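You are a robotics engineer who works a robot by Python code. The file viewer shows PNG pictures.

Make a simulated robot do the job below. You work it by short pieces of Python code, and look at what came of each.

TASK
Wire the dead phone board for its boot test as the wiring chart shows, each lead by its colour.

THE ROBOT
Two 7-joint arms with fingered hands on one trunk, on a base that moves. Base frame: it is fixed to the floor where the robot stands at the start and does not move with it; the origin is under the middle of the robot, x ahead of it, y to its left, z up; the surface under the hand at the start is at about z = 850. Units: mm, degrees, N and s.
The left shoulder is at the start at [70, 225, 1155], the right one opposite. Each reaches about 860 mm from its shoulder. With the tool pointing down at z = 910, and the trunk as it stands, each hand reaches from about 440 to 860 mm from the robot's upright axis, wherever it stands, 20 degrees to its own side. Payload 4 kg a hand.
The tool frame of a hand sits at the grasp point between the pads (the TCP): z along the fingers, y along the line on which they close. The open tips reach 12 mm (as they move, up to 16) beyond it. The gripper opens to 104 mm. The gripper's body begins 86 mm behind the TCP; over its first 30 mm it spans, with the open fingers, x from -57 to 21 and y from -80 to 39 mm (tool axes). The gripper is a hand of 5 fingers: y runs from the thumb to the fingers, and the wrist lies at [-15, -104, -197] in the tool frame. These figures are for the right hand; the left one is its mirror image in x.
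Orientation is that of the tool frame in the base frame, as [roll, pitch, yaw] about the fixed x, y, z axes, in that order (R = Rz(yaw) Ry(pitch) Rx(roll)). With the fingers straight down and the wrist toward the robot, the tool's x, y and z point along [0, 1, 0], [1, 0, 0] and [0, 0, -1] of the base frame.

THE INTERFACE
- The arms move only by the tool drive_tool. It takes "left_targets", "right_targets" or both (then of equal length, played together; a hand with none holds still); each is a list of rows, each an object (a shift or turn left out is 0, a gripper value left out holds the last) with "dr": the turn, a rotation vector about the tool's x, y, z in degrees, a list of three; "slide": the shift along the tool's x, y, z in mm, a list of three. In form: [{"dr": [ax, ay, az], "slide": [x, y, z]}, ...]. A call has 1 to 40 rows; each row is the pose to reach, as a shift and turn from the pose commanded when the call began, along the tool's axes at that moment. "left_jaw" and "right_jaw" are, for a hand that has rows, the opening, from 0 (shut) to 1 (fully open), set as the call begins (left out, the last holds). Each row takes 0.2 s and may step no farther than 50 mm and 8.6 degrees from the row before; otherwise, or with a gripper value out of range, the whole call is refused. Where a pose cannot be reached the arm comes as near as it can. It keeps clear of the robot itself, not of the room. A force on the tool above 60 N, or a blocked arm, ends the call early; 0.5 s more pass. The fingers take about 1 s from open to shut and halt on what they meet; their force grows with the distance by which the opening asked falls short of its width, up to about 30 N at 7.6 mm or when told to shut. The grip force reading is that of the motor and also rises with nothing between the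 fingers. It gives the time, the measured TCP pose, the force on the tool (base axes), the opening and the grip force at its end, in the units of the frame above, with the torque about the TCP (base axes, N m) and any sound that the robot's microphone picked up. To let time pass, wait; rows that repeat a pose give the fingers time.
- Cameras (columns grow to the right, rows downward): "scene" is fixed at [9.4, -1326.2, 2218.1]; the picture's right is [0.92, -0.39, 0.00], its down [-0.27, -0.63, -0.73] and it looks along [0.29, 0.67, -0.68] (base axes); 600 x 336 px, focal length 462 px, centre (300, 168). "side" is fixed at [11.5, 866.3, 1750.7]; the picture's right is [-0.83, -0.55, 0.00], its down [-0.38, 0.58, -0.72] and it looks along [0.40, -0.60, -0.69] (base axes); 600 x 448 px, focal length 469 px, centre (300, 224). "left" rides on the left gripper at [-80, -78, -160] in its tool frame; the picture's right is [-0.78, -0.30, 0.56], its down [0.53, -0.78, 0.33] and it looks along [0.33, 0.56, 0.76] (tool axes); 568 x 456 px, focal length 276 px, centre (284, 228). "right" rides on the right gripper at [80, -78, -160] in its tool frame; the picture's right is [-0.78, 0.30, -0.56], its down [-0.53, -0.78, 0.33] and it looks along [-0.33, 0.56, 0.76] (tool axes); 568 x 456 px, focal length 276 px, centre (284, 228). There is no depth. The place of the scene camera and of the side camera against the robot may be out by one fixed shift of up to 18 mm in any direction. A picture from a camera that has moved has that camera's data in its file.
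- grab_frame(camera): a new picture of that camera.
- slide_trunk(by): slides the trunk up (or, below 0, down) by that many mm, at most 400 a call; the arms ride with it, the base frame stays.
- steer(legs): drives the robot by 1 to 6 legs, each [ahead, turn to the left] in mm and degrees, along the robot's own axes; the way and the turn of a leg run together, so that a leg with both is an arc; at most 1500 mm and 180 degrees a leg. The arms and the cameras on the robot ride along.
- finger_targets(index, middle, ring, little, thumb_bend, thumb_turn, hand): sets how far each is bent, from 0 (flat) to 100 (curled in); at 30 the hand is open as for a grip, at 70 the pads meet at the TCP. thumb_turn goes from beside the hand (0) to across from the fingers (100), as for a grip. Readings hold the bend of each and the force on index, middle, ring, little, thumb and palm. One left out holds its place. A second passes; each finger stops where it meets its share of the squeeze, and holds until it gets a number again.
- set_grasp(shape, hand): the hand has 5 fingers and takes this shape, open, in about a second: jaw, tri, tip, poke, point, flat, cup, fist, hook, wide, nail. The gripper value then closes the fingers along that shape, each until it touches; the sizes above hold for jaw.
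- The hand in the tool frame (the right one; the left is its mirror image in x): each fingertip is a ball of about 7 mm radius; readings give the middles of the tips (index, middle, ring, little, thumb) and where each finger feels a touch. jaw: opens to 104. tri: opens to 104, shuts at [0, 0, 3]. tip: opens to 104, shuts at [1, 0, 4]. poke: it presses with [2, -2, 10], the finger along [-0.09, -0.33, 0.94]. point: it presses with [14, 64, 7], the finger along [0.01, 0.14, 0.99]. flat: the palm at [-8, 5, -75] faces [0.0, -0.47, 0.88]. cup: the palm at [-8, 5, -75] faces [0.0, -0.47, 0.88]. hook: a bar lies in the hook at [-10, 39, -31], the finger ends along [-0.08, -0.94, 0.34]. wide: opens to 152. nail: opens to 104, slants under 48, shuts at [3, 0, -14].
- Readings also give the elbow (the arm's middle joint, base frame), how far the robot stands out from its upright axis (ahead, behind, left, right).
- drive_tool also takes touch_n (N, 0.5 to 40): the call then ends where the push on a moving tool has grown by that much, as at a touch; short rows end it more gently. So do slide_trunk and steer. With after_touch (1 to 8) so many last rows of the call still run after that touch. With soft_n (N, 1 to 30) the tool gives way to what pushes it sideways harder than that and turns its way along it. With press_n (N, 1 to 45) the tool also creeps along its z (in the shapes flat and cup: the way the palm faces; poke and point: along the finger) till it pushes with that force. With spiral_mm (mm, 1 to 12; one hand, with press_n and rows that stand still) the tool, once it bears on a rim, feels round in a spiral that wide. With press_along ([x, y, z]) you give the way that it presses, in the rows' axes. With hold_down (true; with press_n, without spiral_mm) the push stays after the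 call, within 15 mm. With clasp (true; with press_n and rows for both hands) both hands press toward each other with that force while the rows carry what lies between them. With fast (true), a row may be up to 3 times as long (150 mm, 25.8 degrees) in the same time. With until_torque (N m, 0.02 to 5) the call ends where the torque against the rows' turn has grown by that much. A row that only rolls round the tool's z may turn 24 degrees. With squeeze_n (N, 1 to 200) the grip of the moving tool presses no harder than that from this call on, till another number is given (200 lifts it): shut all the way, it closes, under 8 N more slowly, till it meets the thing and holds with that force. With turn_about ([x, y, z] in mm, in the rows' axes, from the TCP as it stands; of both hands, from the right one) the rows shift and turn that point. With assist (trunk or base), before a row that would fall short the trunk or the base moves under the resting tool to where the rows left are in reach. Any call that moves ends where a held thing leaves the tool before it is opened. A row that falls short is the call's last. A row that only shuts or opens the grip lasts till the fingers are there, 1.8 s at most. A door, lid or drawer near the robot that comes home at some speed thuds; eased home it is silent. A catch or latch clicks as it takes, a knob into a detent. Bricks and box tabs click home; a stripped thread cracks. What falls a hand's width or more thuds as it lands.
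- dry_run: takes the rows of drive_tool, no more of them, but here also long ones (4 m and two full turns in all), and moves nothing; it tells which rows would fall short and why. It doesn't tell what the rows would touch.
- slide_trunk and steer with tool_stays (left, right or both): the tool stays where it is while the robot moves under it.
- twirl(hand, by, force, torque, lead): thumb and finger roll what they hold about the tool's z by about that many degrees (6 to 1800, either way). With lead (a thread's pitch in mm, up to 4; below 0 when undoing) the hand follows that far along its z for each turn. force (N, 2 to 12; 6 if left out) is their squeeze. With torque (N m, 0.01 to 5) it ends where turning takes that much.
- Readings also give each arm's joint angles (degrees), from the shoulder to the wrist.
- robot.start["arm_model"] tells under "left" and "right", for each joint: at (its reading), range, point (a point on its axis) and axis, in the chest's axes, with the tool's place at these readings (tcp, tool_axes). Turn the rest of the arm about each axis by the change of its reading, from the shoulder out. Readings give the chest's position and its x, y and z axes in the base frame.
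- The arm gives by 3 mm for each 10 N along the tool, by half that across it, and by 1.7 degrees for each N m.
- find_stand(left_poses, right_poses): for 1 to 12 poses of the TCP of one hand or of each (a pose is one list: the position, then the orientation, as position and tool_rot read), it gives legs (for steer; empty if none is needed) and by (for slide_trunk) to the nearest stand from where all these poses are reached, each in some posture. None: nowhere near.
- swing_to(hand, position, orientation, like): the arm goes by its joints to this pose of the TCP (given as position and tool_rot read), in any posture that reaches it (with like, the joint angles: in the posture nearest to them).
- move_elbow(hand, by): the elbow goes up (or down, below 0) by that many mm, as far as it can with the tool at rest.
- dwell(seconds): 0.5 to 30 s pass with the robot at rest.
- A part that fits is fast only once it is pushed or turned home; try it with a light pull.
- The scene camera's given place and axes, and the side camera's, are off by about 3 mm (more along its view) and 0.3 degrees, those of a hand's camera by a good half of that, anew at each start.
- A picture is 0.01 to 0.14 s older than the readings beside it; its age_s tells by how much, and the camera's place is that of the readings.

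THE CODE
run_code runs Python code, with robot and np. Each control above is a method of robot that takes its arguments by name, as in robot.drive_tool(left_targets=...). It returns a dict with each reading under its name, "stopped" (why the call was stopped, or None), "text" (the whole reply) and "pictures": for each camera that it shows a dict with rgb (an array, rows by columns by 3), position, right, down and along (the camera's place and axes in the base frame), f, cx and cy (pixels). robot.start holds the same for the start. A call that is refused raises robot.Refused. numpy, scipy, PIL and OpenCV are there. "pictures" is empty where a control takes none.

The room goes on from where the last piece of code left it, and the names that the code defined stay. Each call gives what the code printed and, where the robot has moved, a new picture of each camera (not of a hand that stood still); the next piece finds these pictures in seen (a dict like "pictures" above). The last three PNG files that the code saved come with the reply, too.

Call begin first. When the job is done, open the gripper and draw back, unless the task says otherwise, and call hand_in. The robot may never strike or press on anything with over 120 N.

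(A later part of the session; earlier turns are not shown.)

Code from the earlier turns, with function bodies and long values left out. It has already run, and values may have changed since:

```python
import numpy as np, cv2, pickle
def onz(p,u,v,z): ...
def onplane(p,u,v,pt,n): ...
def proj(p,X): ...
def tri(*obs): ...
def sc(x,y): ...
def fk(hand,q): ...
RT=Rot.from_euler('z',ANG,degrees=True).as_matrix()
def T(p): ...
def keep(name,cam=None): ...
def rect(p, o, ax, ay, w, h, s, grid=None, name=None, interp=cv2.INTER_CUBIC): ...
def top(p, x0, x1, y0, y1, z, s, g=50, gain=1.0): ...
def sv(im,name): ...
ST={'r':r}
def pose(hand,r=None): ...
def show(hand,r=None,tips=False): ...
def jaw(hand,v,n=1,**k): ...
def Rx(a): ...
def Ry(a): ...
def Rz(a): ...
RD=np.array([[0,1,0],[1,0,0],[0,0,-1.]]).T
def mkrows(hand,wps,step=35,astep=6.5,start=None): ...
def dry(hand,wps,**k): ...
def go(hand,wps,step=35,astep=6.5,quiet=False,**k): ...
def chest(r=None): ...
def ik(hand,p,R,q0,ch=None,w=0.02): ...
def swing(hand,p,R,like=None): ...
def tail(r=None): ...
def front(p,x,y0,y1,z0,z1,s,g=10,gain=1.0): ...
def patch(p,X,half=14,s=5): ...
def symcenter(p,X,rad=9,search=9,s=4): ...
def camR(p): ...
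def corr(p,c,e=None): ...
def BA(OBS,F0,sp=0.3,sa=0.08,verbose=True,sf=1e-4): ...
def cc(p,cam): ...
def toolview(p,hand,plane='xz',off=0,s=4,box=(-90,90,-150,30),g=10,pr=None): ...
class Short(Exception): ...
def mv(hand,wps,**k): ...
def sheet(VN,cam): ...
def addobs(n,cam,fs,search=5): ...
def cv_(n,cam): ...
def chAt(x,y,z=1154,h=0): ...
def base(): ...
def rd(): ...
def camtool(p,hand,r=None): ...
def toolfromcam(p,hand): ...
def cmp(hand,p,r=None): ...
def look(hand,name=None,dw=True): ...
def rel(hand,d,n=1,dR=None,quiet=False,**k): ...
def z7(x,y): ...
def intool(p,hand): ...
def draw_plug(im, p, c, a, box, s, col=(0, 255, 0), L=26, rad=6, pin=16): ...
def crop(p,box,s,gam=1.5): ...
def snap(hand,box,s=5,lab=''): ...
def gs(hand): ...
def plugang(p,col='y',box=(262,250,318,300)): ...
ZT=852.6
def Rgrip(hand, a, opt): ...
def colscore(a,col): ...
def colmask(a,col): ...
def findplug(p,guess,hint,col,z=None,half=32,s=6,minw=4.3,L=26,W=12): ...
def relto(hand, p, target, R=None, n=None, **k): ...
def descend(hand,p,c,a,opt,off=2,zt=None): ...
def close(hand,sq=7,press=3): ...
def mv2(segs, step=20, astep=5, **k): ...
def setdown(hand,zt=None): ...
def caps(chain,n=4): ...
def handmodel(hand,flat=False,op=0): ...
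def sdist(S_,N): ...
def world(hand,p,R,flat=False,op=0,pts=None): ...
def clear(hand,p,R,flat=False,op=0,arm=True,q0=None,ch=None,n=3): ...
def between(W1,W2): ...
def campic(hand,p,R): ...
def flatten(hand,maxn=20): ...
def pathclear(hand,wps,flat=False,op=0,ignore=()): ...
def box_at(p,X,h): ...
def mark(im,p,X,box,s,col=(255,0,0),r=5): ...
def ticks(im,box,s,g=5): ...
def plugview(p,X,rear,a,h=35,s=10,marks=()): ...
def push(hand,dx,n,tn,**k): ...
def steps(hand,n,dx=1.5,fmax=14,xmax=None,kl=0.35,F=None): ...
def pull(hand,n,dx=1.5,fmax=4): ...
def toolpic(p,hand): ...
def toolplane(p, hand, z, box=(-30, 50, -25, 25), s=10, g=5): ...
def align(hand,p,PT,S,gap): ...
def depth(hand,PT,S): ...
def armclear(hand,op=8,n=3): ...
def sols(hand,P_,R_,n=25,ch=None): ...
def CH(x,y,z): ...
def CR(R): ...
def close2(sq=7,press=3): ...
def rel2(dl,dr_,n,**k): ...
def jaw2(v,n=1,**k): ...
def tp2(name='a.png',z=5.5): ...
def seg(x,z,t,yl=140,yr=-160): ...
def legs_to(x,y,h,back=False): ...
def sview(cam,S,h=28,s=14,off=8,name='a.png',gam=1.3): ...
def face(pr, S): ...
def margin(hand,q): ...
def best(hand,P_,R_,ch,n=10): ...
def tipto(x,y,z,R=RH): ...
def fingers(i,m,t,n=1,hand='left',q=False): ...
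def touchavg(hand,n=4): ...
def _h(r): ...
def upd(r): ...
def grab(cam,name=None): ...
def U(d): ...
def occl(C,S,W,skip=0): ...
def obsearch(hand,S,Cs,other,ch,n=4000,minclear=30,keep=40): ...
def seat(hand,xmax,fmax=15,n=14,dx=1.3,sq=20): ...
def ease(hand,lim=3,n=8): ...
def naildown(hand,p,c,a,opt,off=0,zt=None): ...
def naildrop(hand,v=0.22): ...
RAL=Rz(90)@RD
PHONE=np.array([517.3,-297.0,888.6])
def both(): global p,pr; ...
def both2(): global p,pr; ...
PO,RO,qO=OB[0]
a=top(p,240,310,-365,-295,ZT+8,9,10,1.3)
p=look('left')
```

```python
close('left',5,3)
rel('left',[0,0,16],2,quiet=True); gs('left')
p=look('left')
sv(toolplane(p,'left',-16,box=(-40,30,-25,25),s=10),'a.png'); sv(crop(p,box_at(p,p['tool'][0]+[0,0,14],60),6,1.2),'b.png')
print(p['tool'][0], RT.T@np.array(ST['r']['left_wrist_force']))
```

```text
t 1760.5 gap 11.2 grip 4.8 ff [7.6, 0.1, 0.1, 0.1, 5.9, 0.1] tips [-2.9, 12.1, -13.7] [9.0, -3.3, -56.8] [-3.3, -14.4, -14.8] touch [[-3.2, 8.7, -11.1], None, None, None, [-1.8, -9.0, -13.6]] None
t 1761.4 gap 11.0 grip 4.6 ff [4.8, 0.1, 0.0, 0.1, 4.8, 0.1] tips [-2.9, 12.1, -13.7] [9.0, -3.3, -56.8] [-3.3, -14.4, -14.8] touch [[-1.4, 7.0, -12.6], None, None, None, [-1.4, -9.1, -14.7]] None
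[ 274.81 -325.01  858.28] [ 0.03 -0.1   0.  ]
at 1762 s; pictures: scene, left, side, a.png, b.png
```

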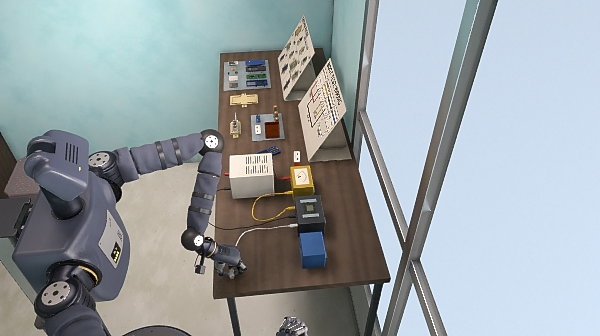

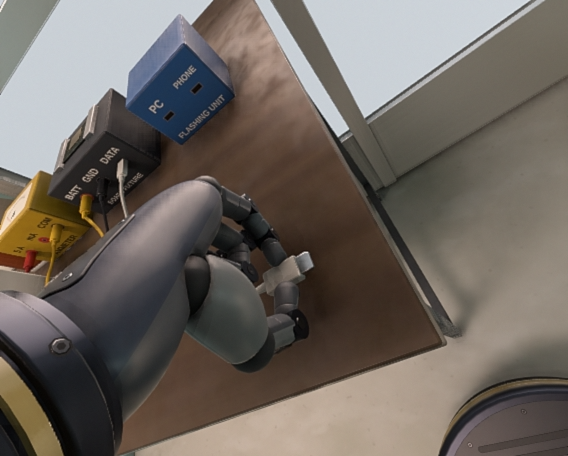

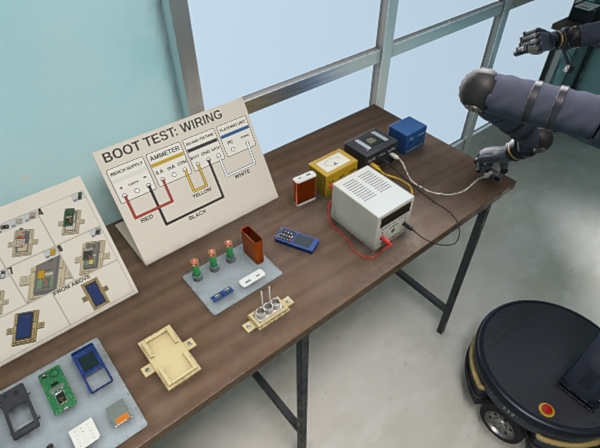

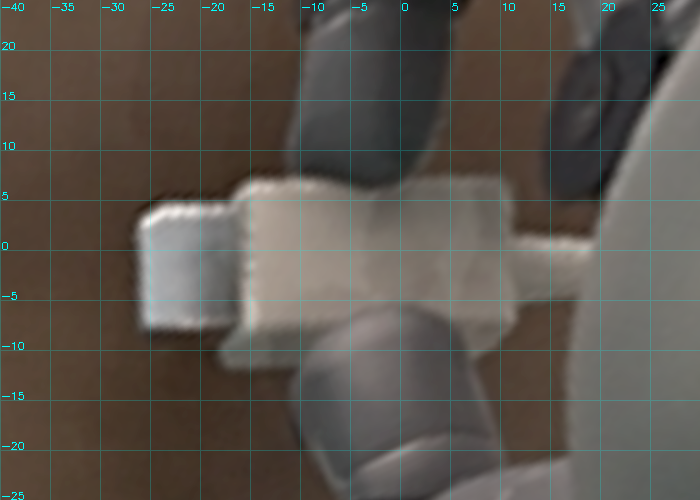

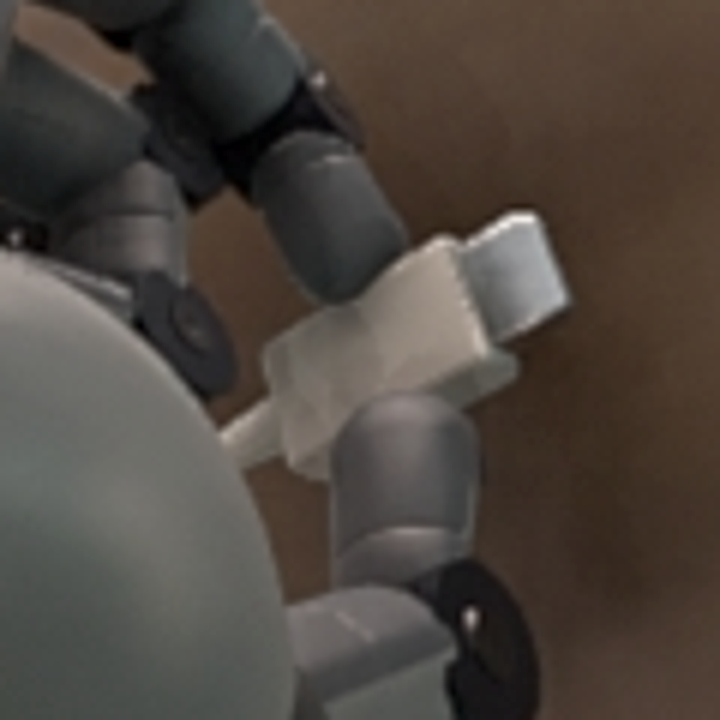

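```python
r=mv('left',[(np.array([285,-335,866]),Rz(15)@RD),(np.array([340,-340,868]),Rz(55)@RD)],step=14,astep=5); gs('left')
p=look('left')
sv(toolplane(p,'left',-16,box=(-40,30,-25,25),s=10),'a.png')
print(p['tool'][0], RT.T@np.array(ST['r']['left_wrist_force']))
```

```text
left t 1764.4 pos [ 338.82 -341.28  866.8 ] x [-0.82, 0.572, 0.005] z [-0.003, 0.004, -1.0] F [-1.51  0.47 -0.5 ] gap 11.0 grip 4.8 stop None
   q [83.9, 10.4, -116.3, 97.6, -120.1, 95.8, -30.3] elbow [ 252.06 -141.44 1207.7 ]
   err [-1.18 -1.28 -1.2 ] [0.25 0.19 0.1 ]
t 1764.4 gap 11.0 grip 4.8 ff [4.6, 0.1, 0.0, 0.0, 4.7, 0.1] tips [-2.9, 12.1, -13.7] [9.0, -3.3, -56.8] [-3.3, -14.4, -14.8] touch [[-2.1, 6.7, -12.2], None, None, None, [-1.9, -9.0, -14.2]] None
[ 338.46 -341.35  866.88] [ 0.01  0.63 -0.3 ]
at 1765 s; pictures: scene, left, side, a.png
```

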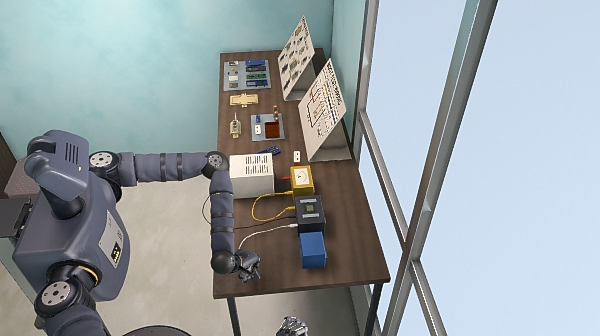

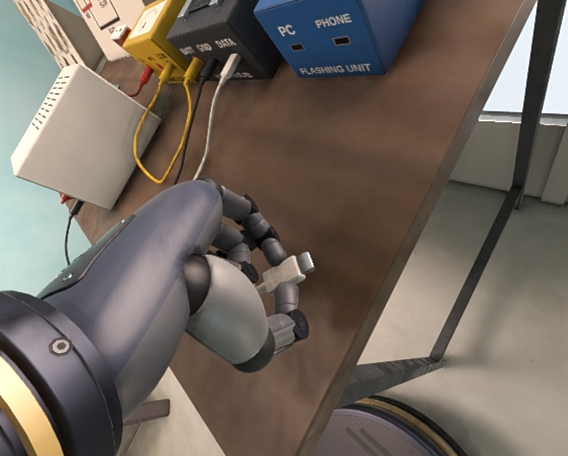

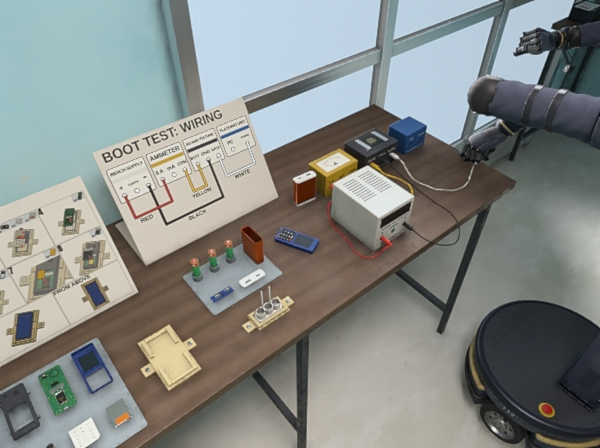

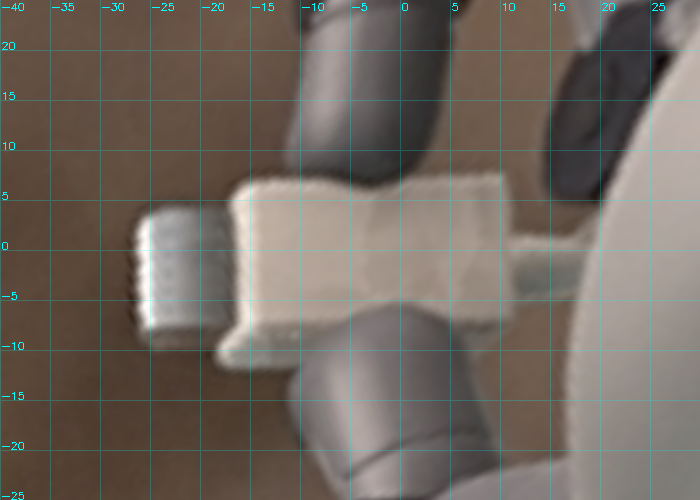

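```python
r=mv('left',[(np.array([395,-315,872]),RAL)],step=14,astep=5); gs('left')
p=look('left')
sv(toolplane(p,'left',-16,box=(-40,30,-25,25),s=10),'a.png')
print(p['tool'][0], RT.T@np.array(ST['r']['left_wrist_force'])); print(base(), chest())
```

```text
left t 1766.9 pos [ 395.28 -313.75  873.2 ] x [-1.0, 0.0, -0.005] z [0.005, -0.003, -1.0] F [ 0.43 -0.7  -0.1 ] gap 11.0 grip 5.1 stop None
   q [80.5, 7.3, -108.9, 72.7, -107.3, 102.4, -21.2] elbow [ 252.28 -160.64 1187.1 ]
   err [0.28 1.25 1.2 ] [-0.2 -0.3 -0. ]
t 1766.9 gap 11.0 grip 5.1 ff [4.7, 0.1, 0.1, 0.0, 4.8, 0.1] tips [-2.9, 12.1, -13.7] [9.0, -3.3, -56.8] [-3.3, -14.4, -14.8] touch [[-2.2, 6.7, -11.8], None, None, None, [-2.7, -8.6, -14.0]] None
[ 395.27 -314.34  872.81] [-0.72  0.3   0.2 ]
[-145.9  -408.57    0.1 ] (array([-143.65, -409.75, 1246.9 ]), array([[ 1., -0.,  0.],
       [ 0.,  1., -0.],
       [-0.,  0.,  1.]]))
at 1767 s; pictures: scene, left, side, a.png
```

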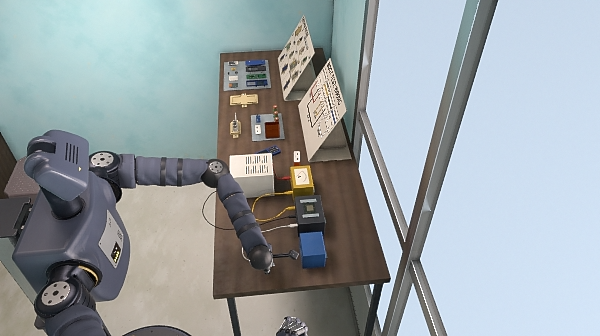

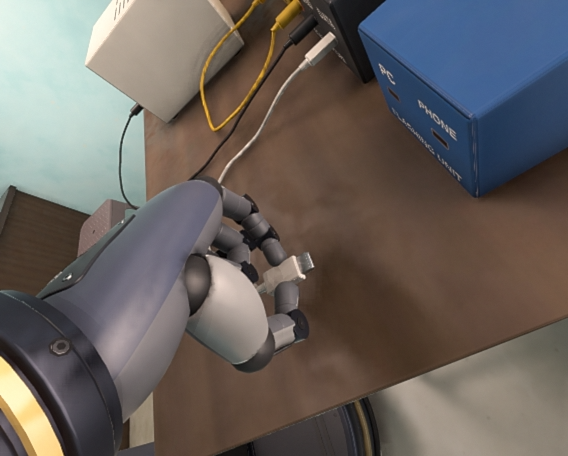

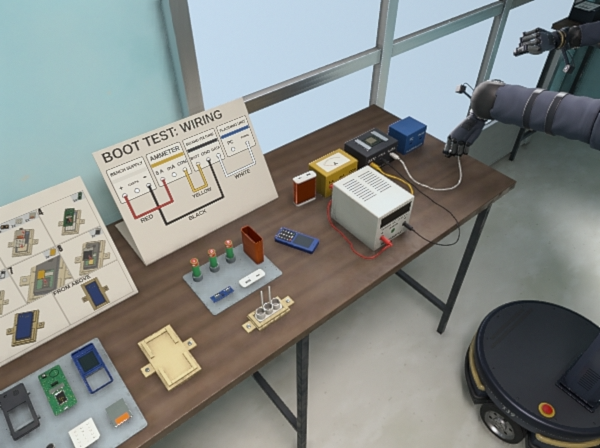

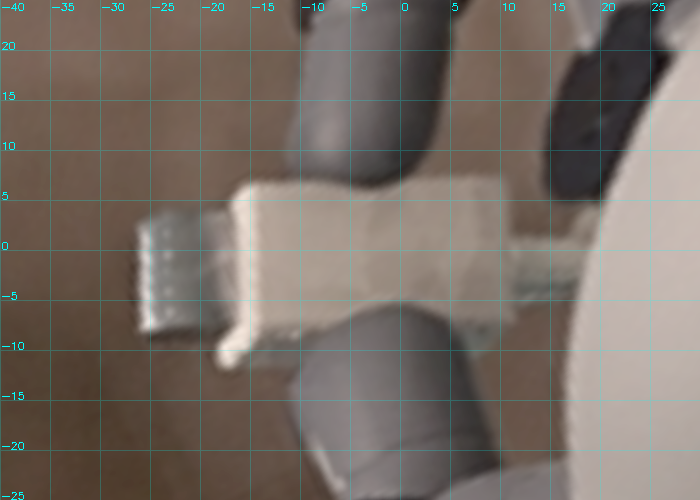

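```python
r=upd(robot.steer(legs=[[66,0]])); print(r['stopped']); print(base()); show('left'); gs('left'); show('right')
wps=[(PO+np.array([-40,-120,110]),RO),(PO+np.array([0,-30,50]),RO),(PO,RO)]
print(pathclear('right',wps,op=8)); print(dry('right',wps)['text'][:300])
print(armclear('left'))
```

```text
None
[ -79.11 -410.5     0.  ]
left t 1769.0 pos [ 464.63 -313.1   871.  ] x [-1.0, 0.002, -0.0] z [0.0, 0.002, -1.0] F [ 0.46 -0.48  0.5 ] gap 11.0 grip 5.2 stop None
   q [80.5, 7.3, -108.9, 72.5, -107.2, 102.5, -21.6] elbow [ 317.14 -158.36 1188.1 ]
t 1769.0 gap 11.0 grip 5.2 ff [4.7, 0.0, 0.1, 0.0, 4.7, 0.1] tips [-2.9, 12.1, -13.7] [9.0, -3.3, -56.8] [-3.3, -14.4, -14.8] touch [[-1.5, 7.3, -12.1], None, None, None, [-2.1, -8.9, -14.1]] None
right t 1769.0 pos [ 560.53 -672.12 1076.8 ] x [-0.58, 0.233, -0.78] z [0.734, 0.566, -0.376] F [0.45 0.56 0.6 ] gap 30.2 grip 0.0 stop None
   q [95.3, 58.2, -124.5, 73.5, 29.5, 60.8, 6.2] elbow [ 179.5  -906.53 1252.5 ]
[(193.0, 'index', 'table'), (93.9, 'thumb', 'table'), (35.6, 'thumb', 'table')]
every row is in reach
right fingertips at the last pose, as now bent (base frame): [[482.0, -563.0, 932.0], [456.0, -597.0, 939.0], [458.0, -612.0, 949.0], [459.0, -622.0, 957.0], [468.0, -594.0, 902.0]]
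[(7.4, 'index', 'table'), (32.3, 'index', 'flash'), (37.3, 'thumb', 'apronR')]
at 1769 s; pictures: scene, right, left, side
```

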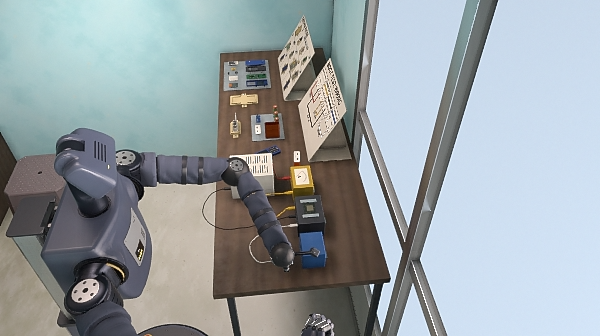

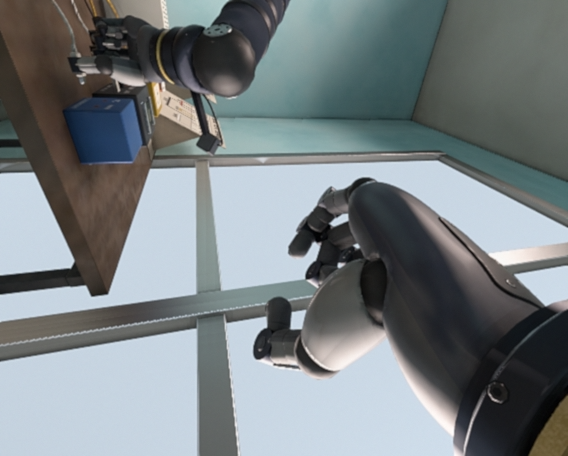

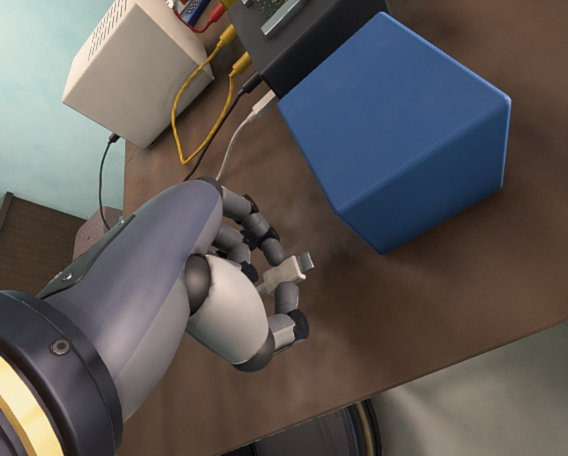

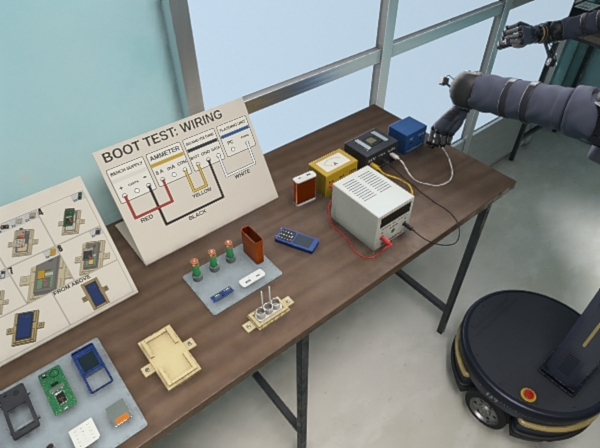

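```python
mv('right',wps,step=30); print(armclear('right'))
p=look('left')
relto('left',p,[474,-296,876.6],RAL); show('left')
p=look('left'); q=look('right')
print(p['tool'][0], q['position'])
sv(crop(q,box_at(q,[505,-297,888],45),9,1.3),'a.png')
sv(top(p,460,530,-330,-265,888.6,10,10,1.3),'b.png')
```

```text
right t 1772.2 pos [ 637.53 -404.51  912.  ] x [-0.762, 0.482, -0.432] z [0.642, 0.476, -0.601] F [-0.57 -0.18 -0.3 ] gap 30.2 grip 0.0 stop None
   q [70.2, 18.9, -110.2, 52.0, 54.1, 33.2, 4.7] elbow [ 289.65 -720.46 1131.1 ]
   err [-1.92  0.9   5.46] [-0.18 -0.43  0.22]
[(40.3, 'thumb', 'table'), (60.0, 'index', 'flash'), (71.6, 'thumb', 'apronR')]
left t 1773.6 pos [ 472.91 -295.64  877.6 ] x [-1.0, 0.002, -0.003] z [0.003, -0.002, -1.0] F [ 0.03 -0.1  -0.7 ] gap 10.9 grip 4.9 stop None
   q [81.4, 9.1, -109.1, 72.0, -107.6, 101.7, -24.0] elbow [ 314.16 -148.81 1191.2 ]
[ 473.47 -297.    876.74] [ 469.81 -497.9   922.04]
at 1775 s; pictures: scene, right, left, side, a.png, b.png
```

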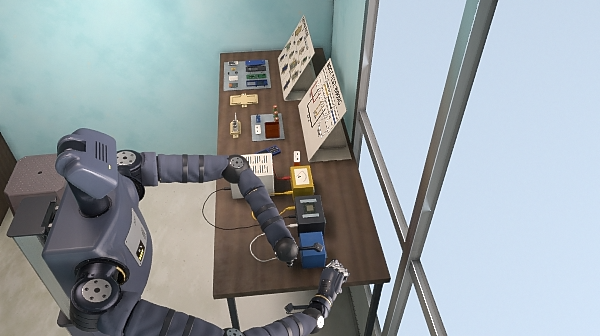

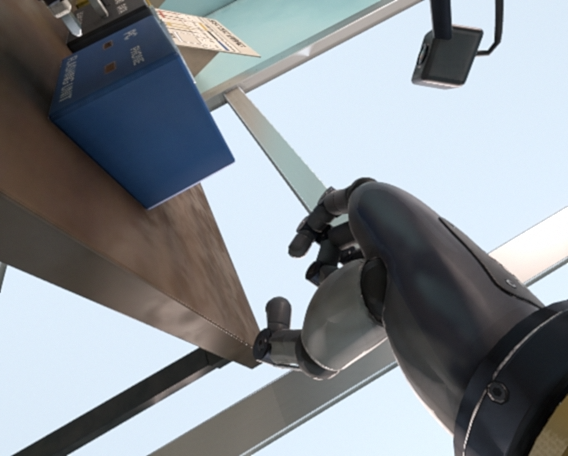

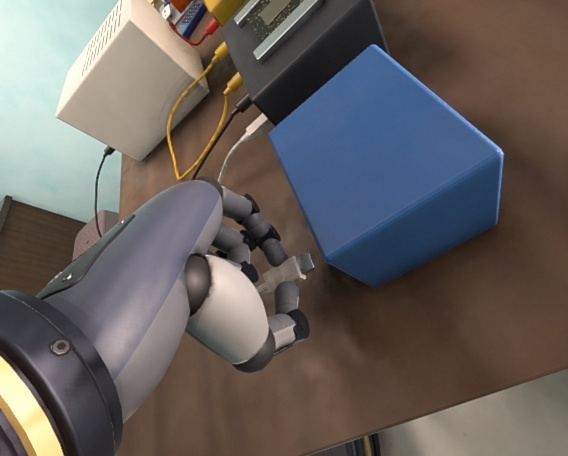

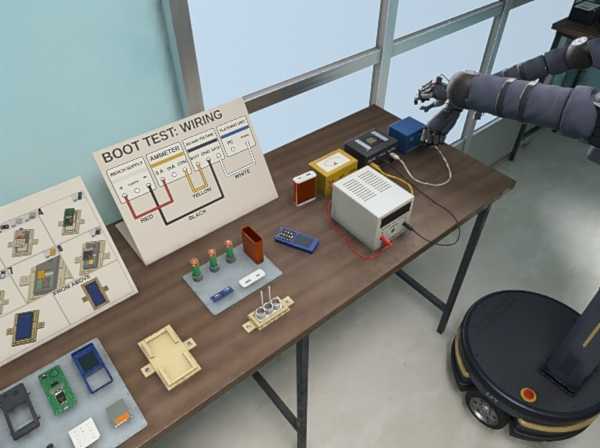

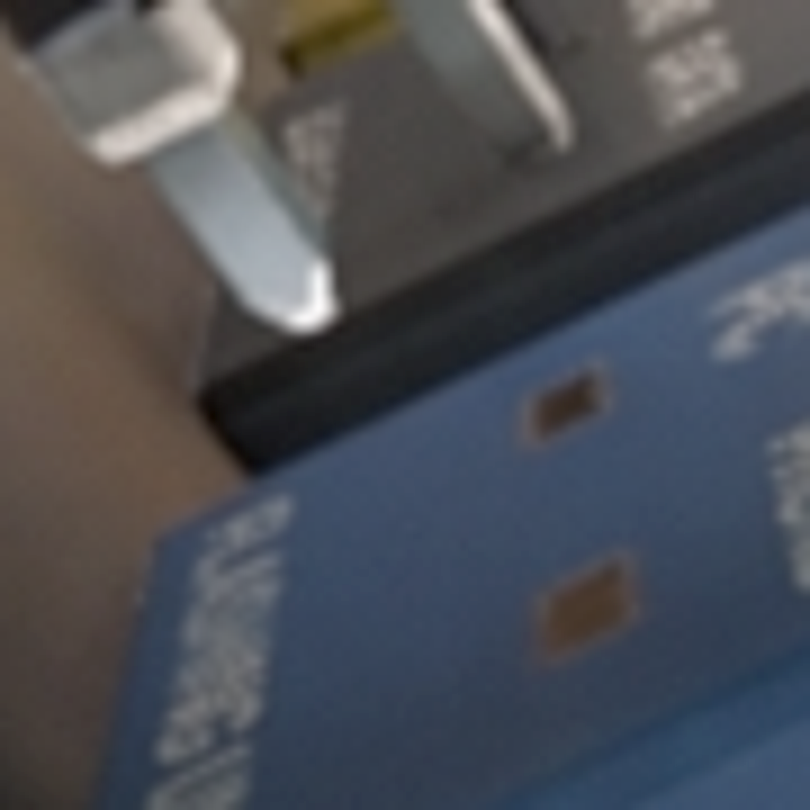

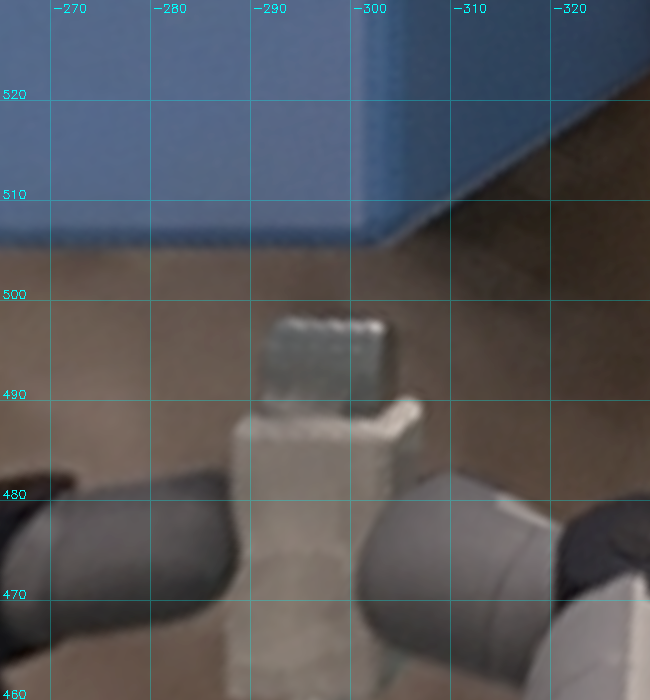

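```python
C=q['position']; P_,R_=pose('right'); Rn=Rz(7)
tgt=C+Rn@(P_-C)+np.array([-12,0,-4])
print(tgt,pathclear('right',[(tgt,Rn@R_)],op=8))
mv('right',[(tgt,Rn@R_)],step=15,astep=4); print(armclear('right'))
q=look('right'); p=look('left')
def sideview(q,y,x0,x1,z0,z1,s=12,g=5,gam=1.3):
    im=rect(q,[x0,y,z1],[1,0,0],[0,0,-1],x1-x0,z1-z0,s)
    im=np.clip(255*(im/255.)**(1/gam),0,255).astype(np.uint8); ov=im.copy()
    for u in np.arange(np.ceil(x0/g)*g,x1,g): c=int(round((u-x0)*s)); cv2.line(ov,(c,0),(c,im.shape[0]),(0,255,255),1)
    for v in np.arange(np.ceil(z0/g)*g,z1,g): c=int(round((z1-v)*s)); cv2.line(ov,(0,c),(im.shape[1],c),(0,255,255),1)
    im=cv2.addWeighted(ov,0.22,im,0.78,0)
    for u in np.arange(np.ceil(x0/g)*g,x1,g): cv2.putText(im,'%g'%u,(int((u-x0)*s)+1,10),0,0.35,(0,255,255),1)
    for v in np.arange(np.ceil(z0/g)*g,z1,g): cv2.putText(im,'%g'%v,(1,int((z1-v)*s)-1),0,0.35,(0,255,255),1)
    return im
sv(sideview(q,-303,450,530,870,910),'a.png'); print(p['tool'][0])
```

```text
[ 613.26 -384.83  907.8 ] [(32.3, 'thumb', 'table')]
right t 1775.7 pos [ 610.8  -385.61  906.9 ] x [-0.816, 0.387, -0.429] z [0.578, 0.551, -0.602] F [-0.86  1.09  0.4 ] gap 30.2 grip 0.0 stop None
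   q [72.0, 17.7, -116.1, 52.5, 52.6, 38.8, 8.0] elbow [ 296.63 -715.98 1138.6 ]
   err [-2.46 -0.78 -0.9 ] [ 0.04  0.09 -0.1 ]
[(31.4, 'thumb', 'table'), (35.6, 'index', 'flash'), (60.5, 'thumb', 'apronR')]
[ 473.41 -297.13  876.78]
at 1777 s; pictures: scene, right, side, a.png
```

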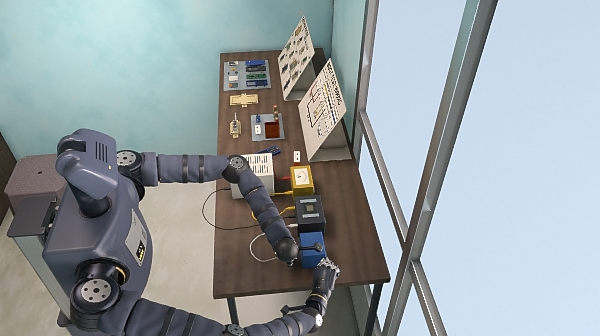

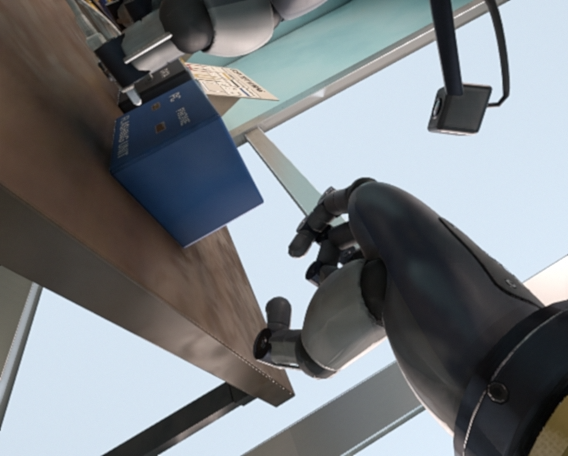

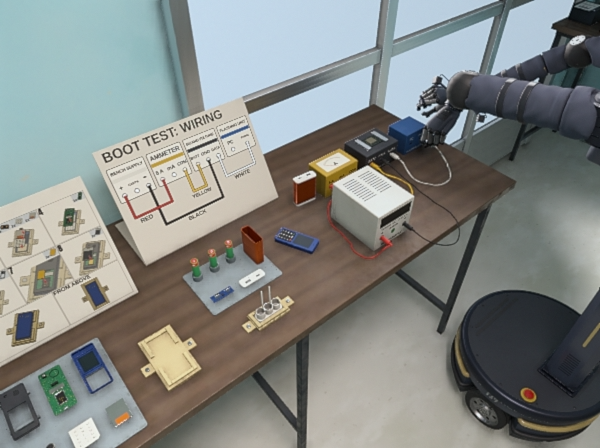

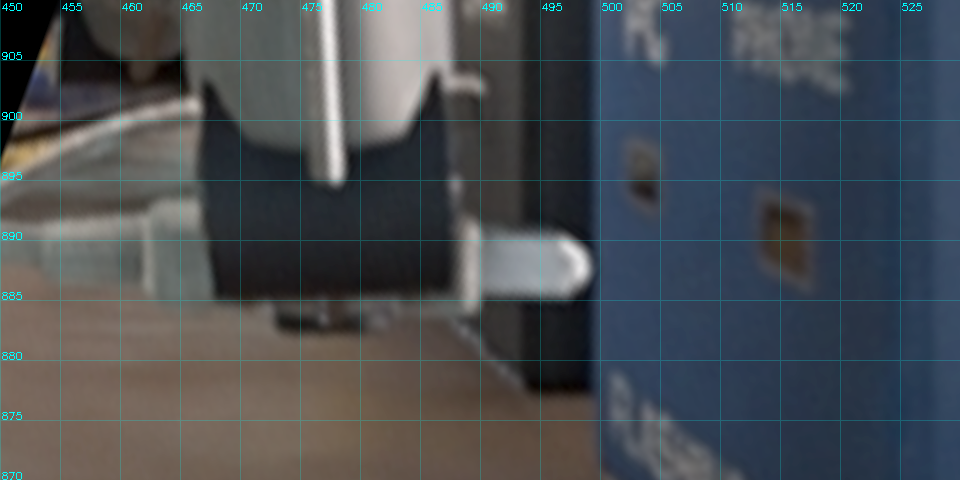

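```python
rel('left',[13,0.4,1.3],2,quiet=True)
q=look('right'); p=look('left'); print(p['tool'][0],pose('left')[0])
sv(sideview(q,-303,480,530,875,905,s=18),'a.png')
sv(top(p,500,610,-335,-210,929,6,10,1.3),'b.png')
sv(toolplane(p,'left',-12,box=(-40,30,-25,25),s=10),'c.png')
```

```text
[ 486.63 -296.47  878.1 ] [ 487.38 -296.69  877.6 ]
at 1778 s; pictures: scene, left, side, a.png, b.png, c.png
```

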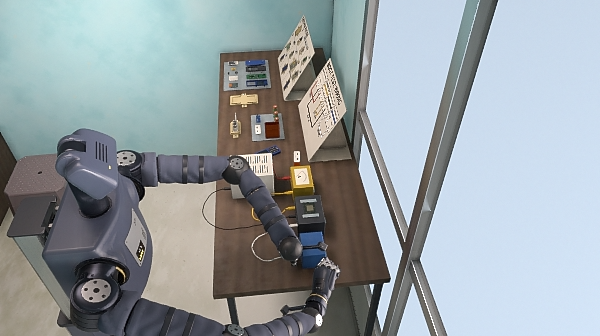

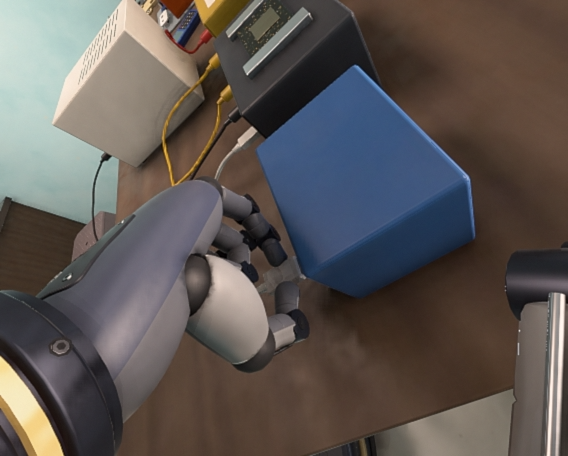

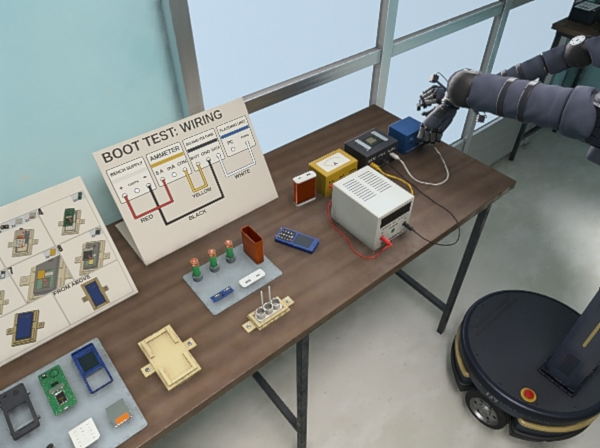

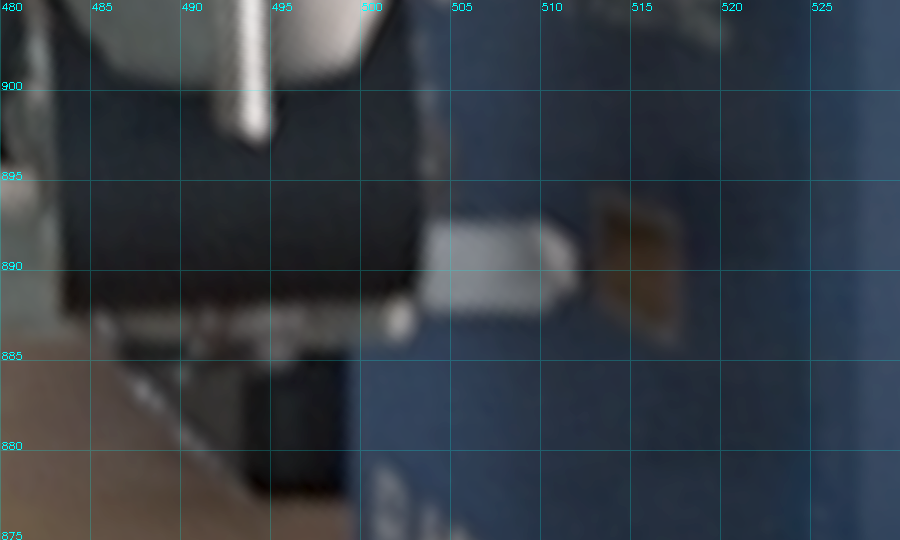

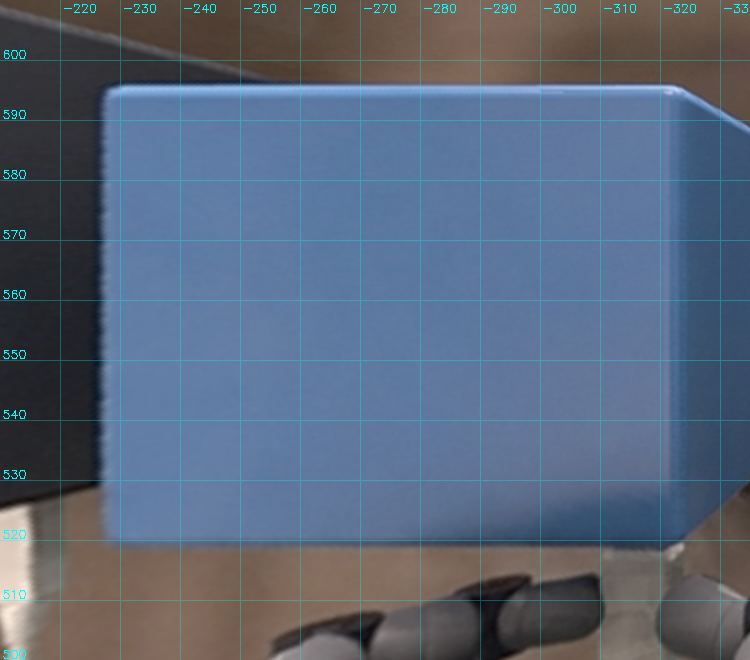

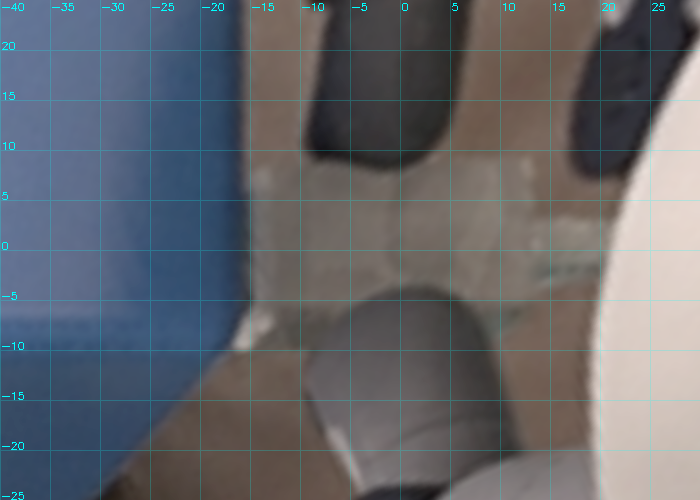

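```python
rel('left',[2.5,0.5,-0.8],1,quiet=True)
q=look('right'); p=look('left'); print(p['tool'][0],pose('left')[0])
sv(sideview(q,-303,490,530,878,902,s=22),'a.png')
```

```text
[ 488.85 -296.16  877.27] [ 488.4  -296.27  877.4 ]
at 1780 s; pictures: scene, side, a.png
```

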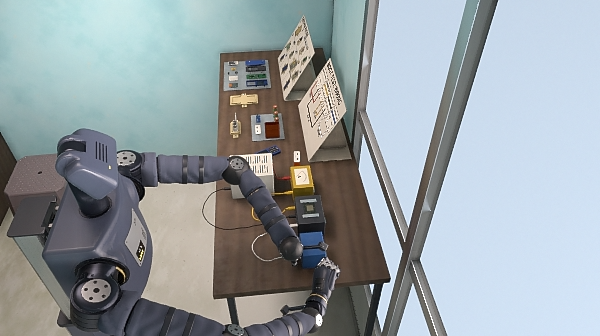

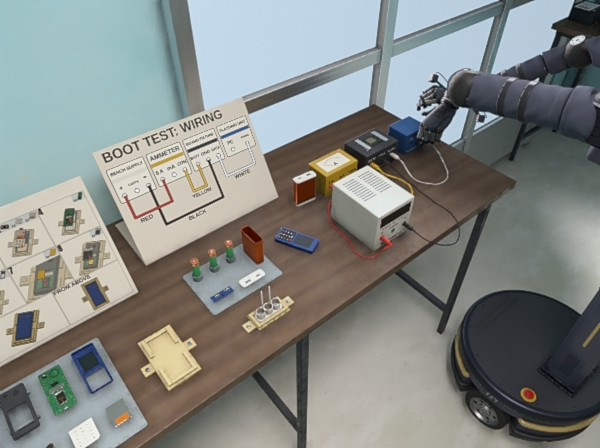

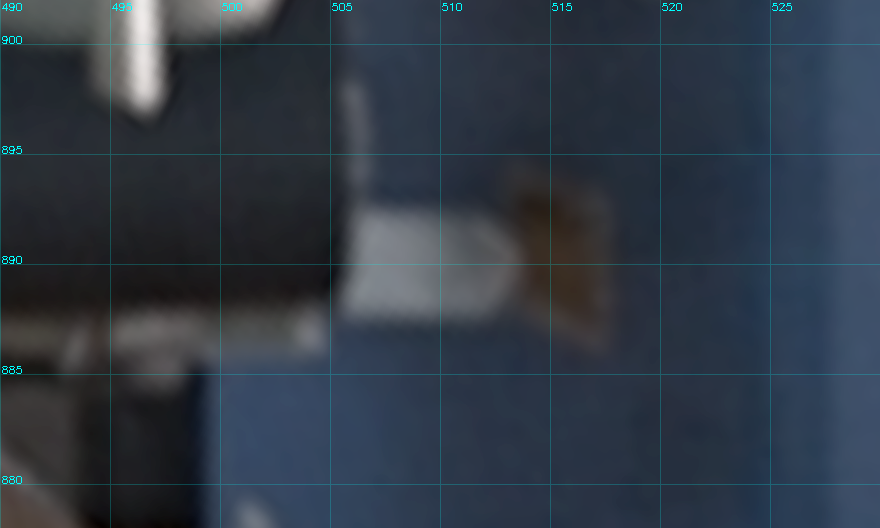

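```python
rel('left',[1.5,0,-0.6],1,quiet=True)
steps('left',7,1.2,3.2,kl=0.15)
q=look('right'); p=look('left'); print(p['tool'][0],pose('left')[0])
sv(sideview(q,-303,480,530,875,905,s=18,gam=1.6),'a.png'); gs('left')
```

```text
0 [ 491.61 -297.15  876.  ] F [ 0.38  0.12 -1.  ] ff [5.0, 0.0, 5.0] tipx -3.2 9.0 -3.3 [] 
1 [ 491.73 -297.22  875.9 ] F [ 0.25 -0.13  0.2 ] ff [5.0, 0.1, 5.0] tipx -3.2 9.0 -3.3 [] 
2 [ 492.37 -296.91  877.3 ] F [-0.33  1.05  0.2 ] ff [5.1, 0.1, 5.1] tipx -3.2 9.0 -3.3 [] 
3 [ 493.38 -295.45  876.  ] F [-2.42  0.71  0.3 ] ff [5.3, 0.0, 5.0] tipx -3.2 9.0 -2.1 [] 
4 [ 495.54 -294.67  876.2 ] F [-2.33  0.74  0.1 ] ff [5.1, 0.0, 5.0] tipx -3.2 9.0 -2.1 [] 
5 [ 495.6  -296.54  877.1 ] F [-4.12 -0.23  0.8 ] ff [5.7, 0.0, 5.7] tipx -3.2 9.0 -2.1 [] 
[ 496.19 -296.35  876.24] [ 495.54 -296.66  877.1 ]
t 1784.3 gap 10.7 grip 5.1 ff [5.6, 0.0, 0.0, 0.1, 5.7, 0.0] tips [-3.2, 12.1, -12.5] [9.0, -3.3, -56.8] [-3.2, -14.3, -14.4] touch [[-2.2, 6.7, -12.4], None, None, None, [-1.7, -9.0, -14.6]] None
at 1784 s; pictures: scene, left, side, a.png
```

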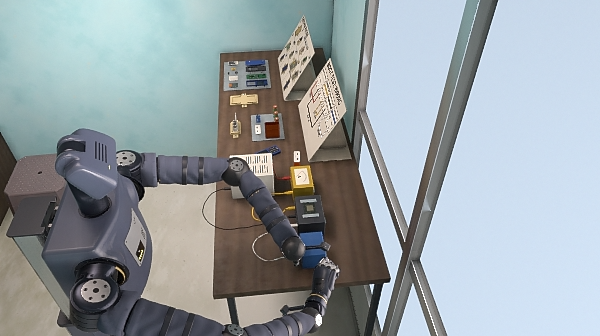

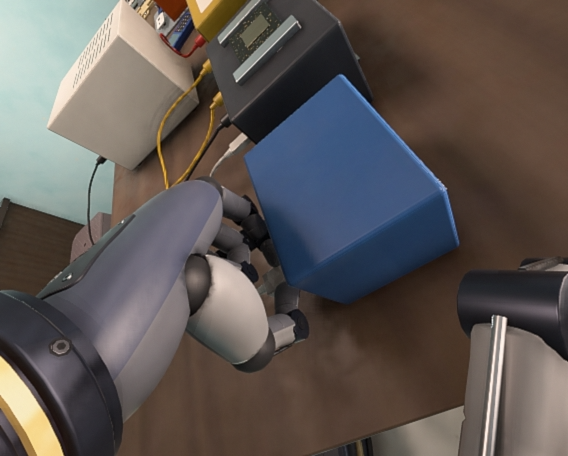

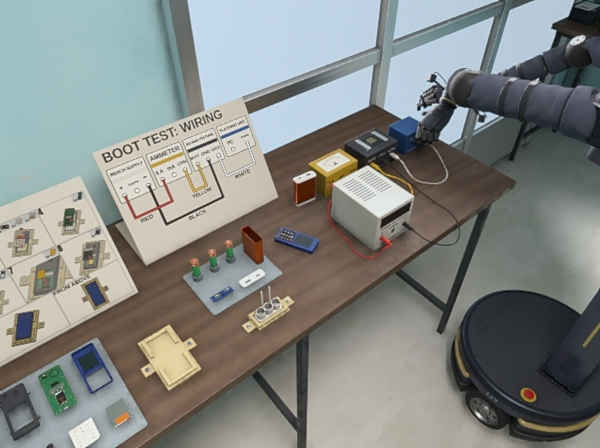

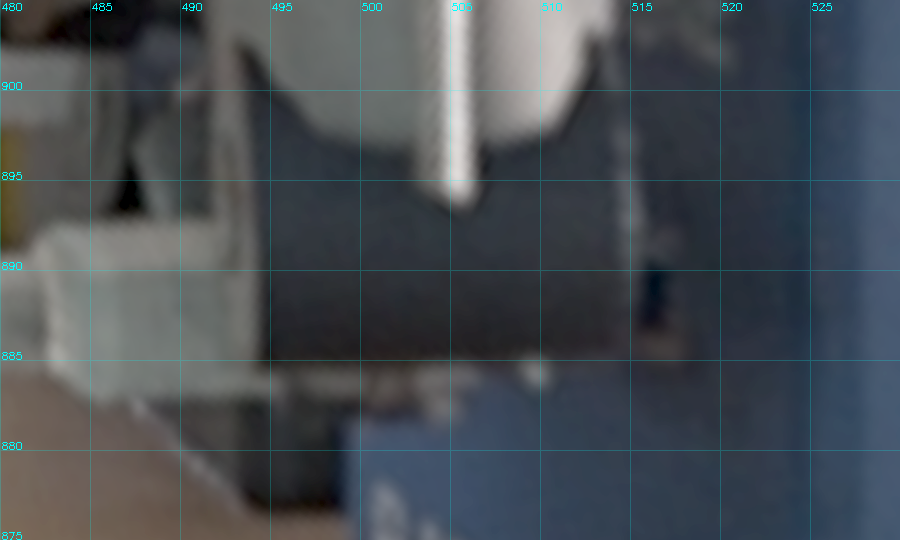

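```python
P_,R_=pose('right'); tgt=P_+np.array([42,0,0])
print(pathclear('right',[(tgt,R_)],op=8)); mv('right',[(tgt,R_)],step=15)
q=look('right'); print(q['position'])
sv(sideview(q,-303,480,530,875,905,s=18,gam=1.7),'a.png'); gs('left'); print(RT.T@np.array(ST['r']['left_wrist_force']))
```

```text
[(31.1, 'thumb', 'table')]
right t 1786.1 pos [ 654.25 -384.54  905.7 ] x [-0.814, 0.392, -0.429] z [0.581, 0.552, -0.599] F [ 0.31 -0.32  0.  ] gap 30.2 grip 0.0 stop None
   q [69.8, 6.5, -120.6, 27.7, 47.7, 48.3, 23.1] elbow [ 300.07 -654.05 1122.1 ]
   err [ 1.75  2.11 -1.  ] [0. 0. 0.]
[ 498.25 -496.59  915.52]
t 1786.6 gap 10.7 grip 5.0 ff [5.4, 0.1, 0.0, 0.0, 5.8, 0.1] tips [-3.4, 11.5, -14.6] [9.0, -3.3, -56.8] [-3.2, -14.3, -14.4] touch [[-1.9, 6.9, -12.6], None, None, None, [-2.7, -9.3, -14.5]] None
[-3.87 -0.37  0.4 ]
at 1787 s; pictures: scene, right, side, a.png
```

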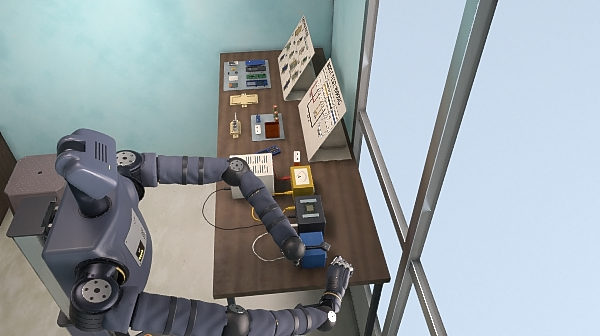

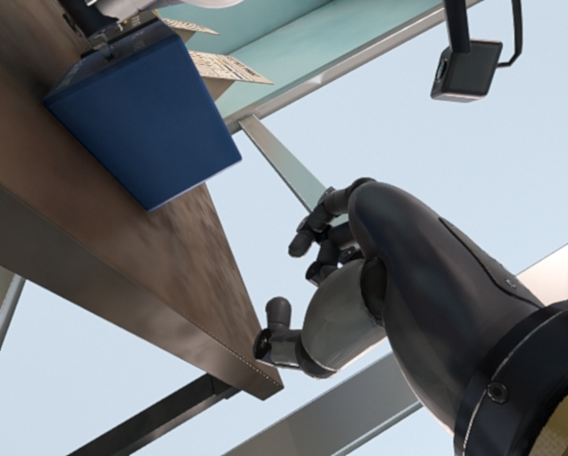

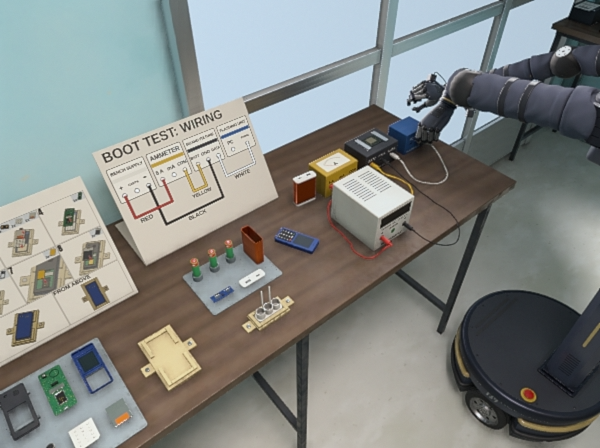

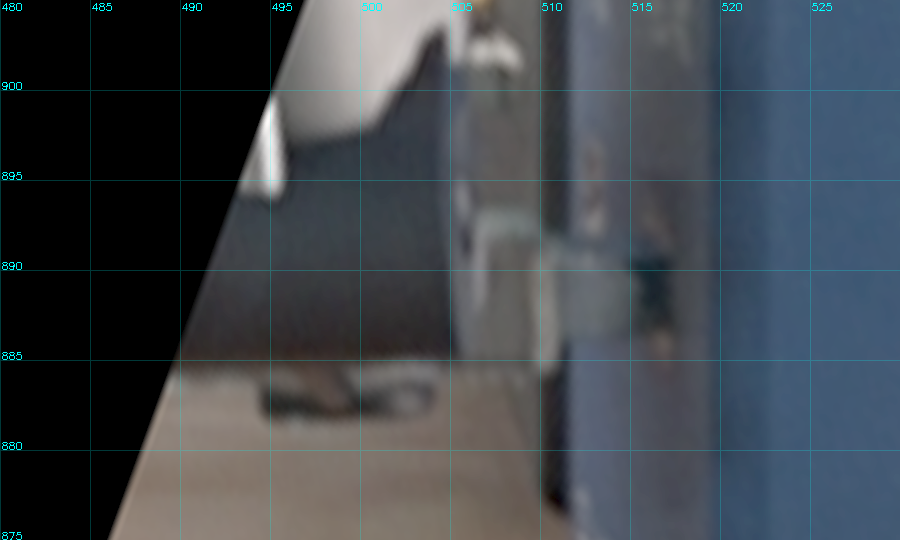

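```python
jaw('left',0,n=4,squeeze_n=8); gs('left')
steps('left',4,0.9,6.5,kl=0.15)
q=look('right'); p=look('left'); print(p['tool'][0],pose('left')[0])
sv(sideview(q,-303,490,530,878,902,s=22,gam=1.7),'a.png'); gs('left')
sv(toolplane(p,'left',-16,box=(-40,30,-25,25),s=10),'c.png')
```

```text
t 1787.5 gap 11.0 grip 7.7 ff [7.9, 0.0, 0.0, 0.0, 8.2, 0.0] tips [-3.4, 11.5, -14.6] [9.0, -1.8, -58.4] [-3.2, -14.3, -14.4] touch [[-1.3, 7.4, -10.6], None, None, None, [-1.7, -8.7, -12.9]] None
0 [ 495.91 -296.86  877.  ] F [-6.27  0.98 -0.2 ] ff [8.1, 0.1, 7.4] tipx -3.4 9.0 -3.2 [] 
1 [ 496.47 -295.95  876.6 ] F [-6.1   0.09  1.6 ] ff [6.9, 0.1, 6.9] tipx -3.4 9.0 -3.2 [] 
2 [ 496.47 -295.95  876.6 ] F [-6.06  0.63  0.5 ] ff [7.0, 0.0, 7.0] tipx -3.4 9.0 -3.2 [] 
3 [ 498.59 -295.71  877.4 ] F [-6.04  0.21  1.1 ] ff [7.4, 0.0, 6.6] tipx -3.4 9.0 -3.2 [] 
[ 498.57 -295.54  877.26] [ 498.63 -295.49  877.6 ]
t 1790.6 gap 11.0 grip 7.6 ff [7.1, 0.0, 0.0, 0.0, 6.9, 0.0] tips [-3.4, 11.5, -14.6] [9.0, -1.8, -58.4] [-3.2, -14.3, -14.4] touch [[-2.6, 7.4, -11.6], None, None, None, [-1.8, -9.4, -14.1]] None
at 1791 s; pictures: scene, side, a.png, c.png
```

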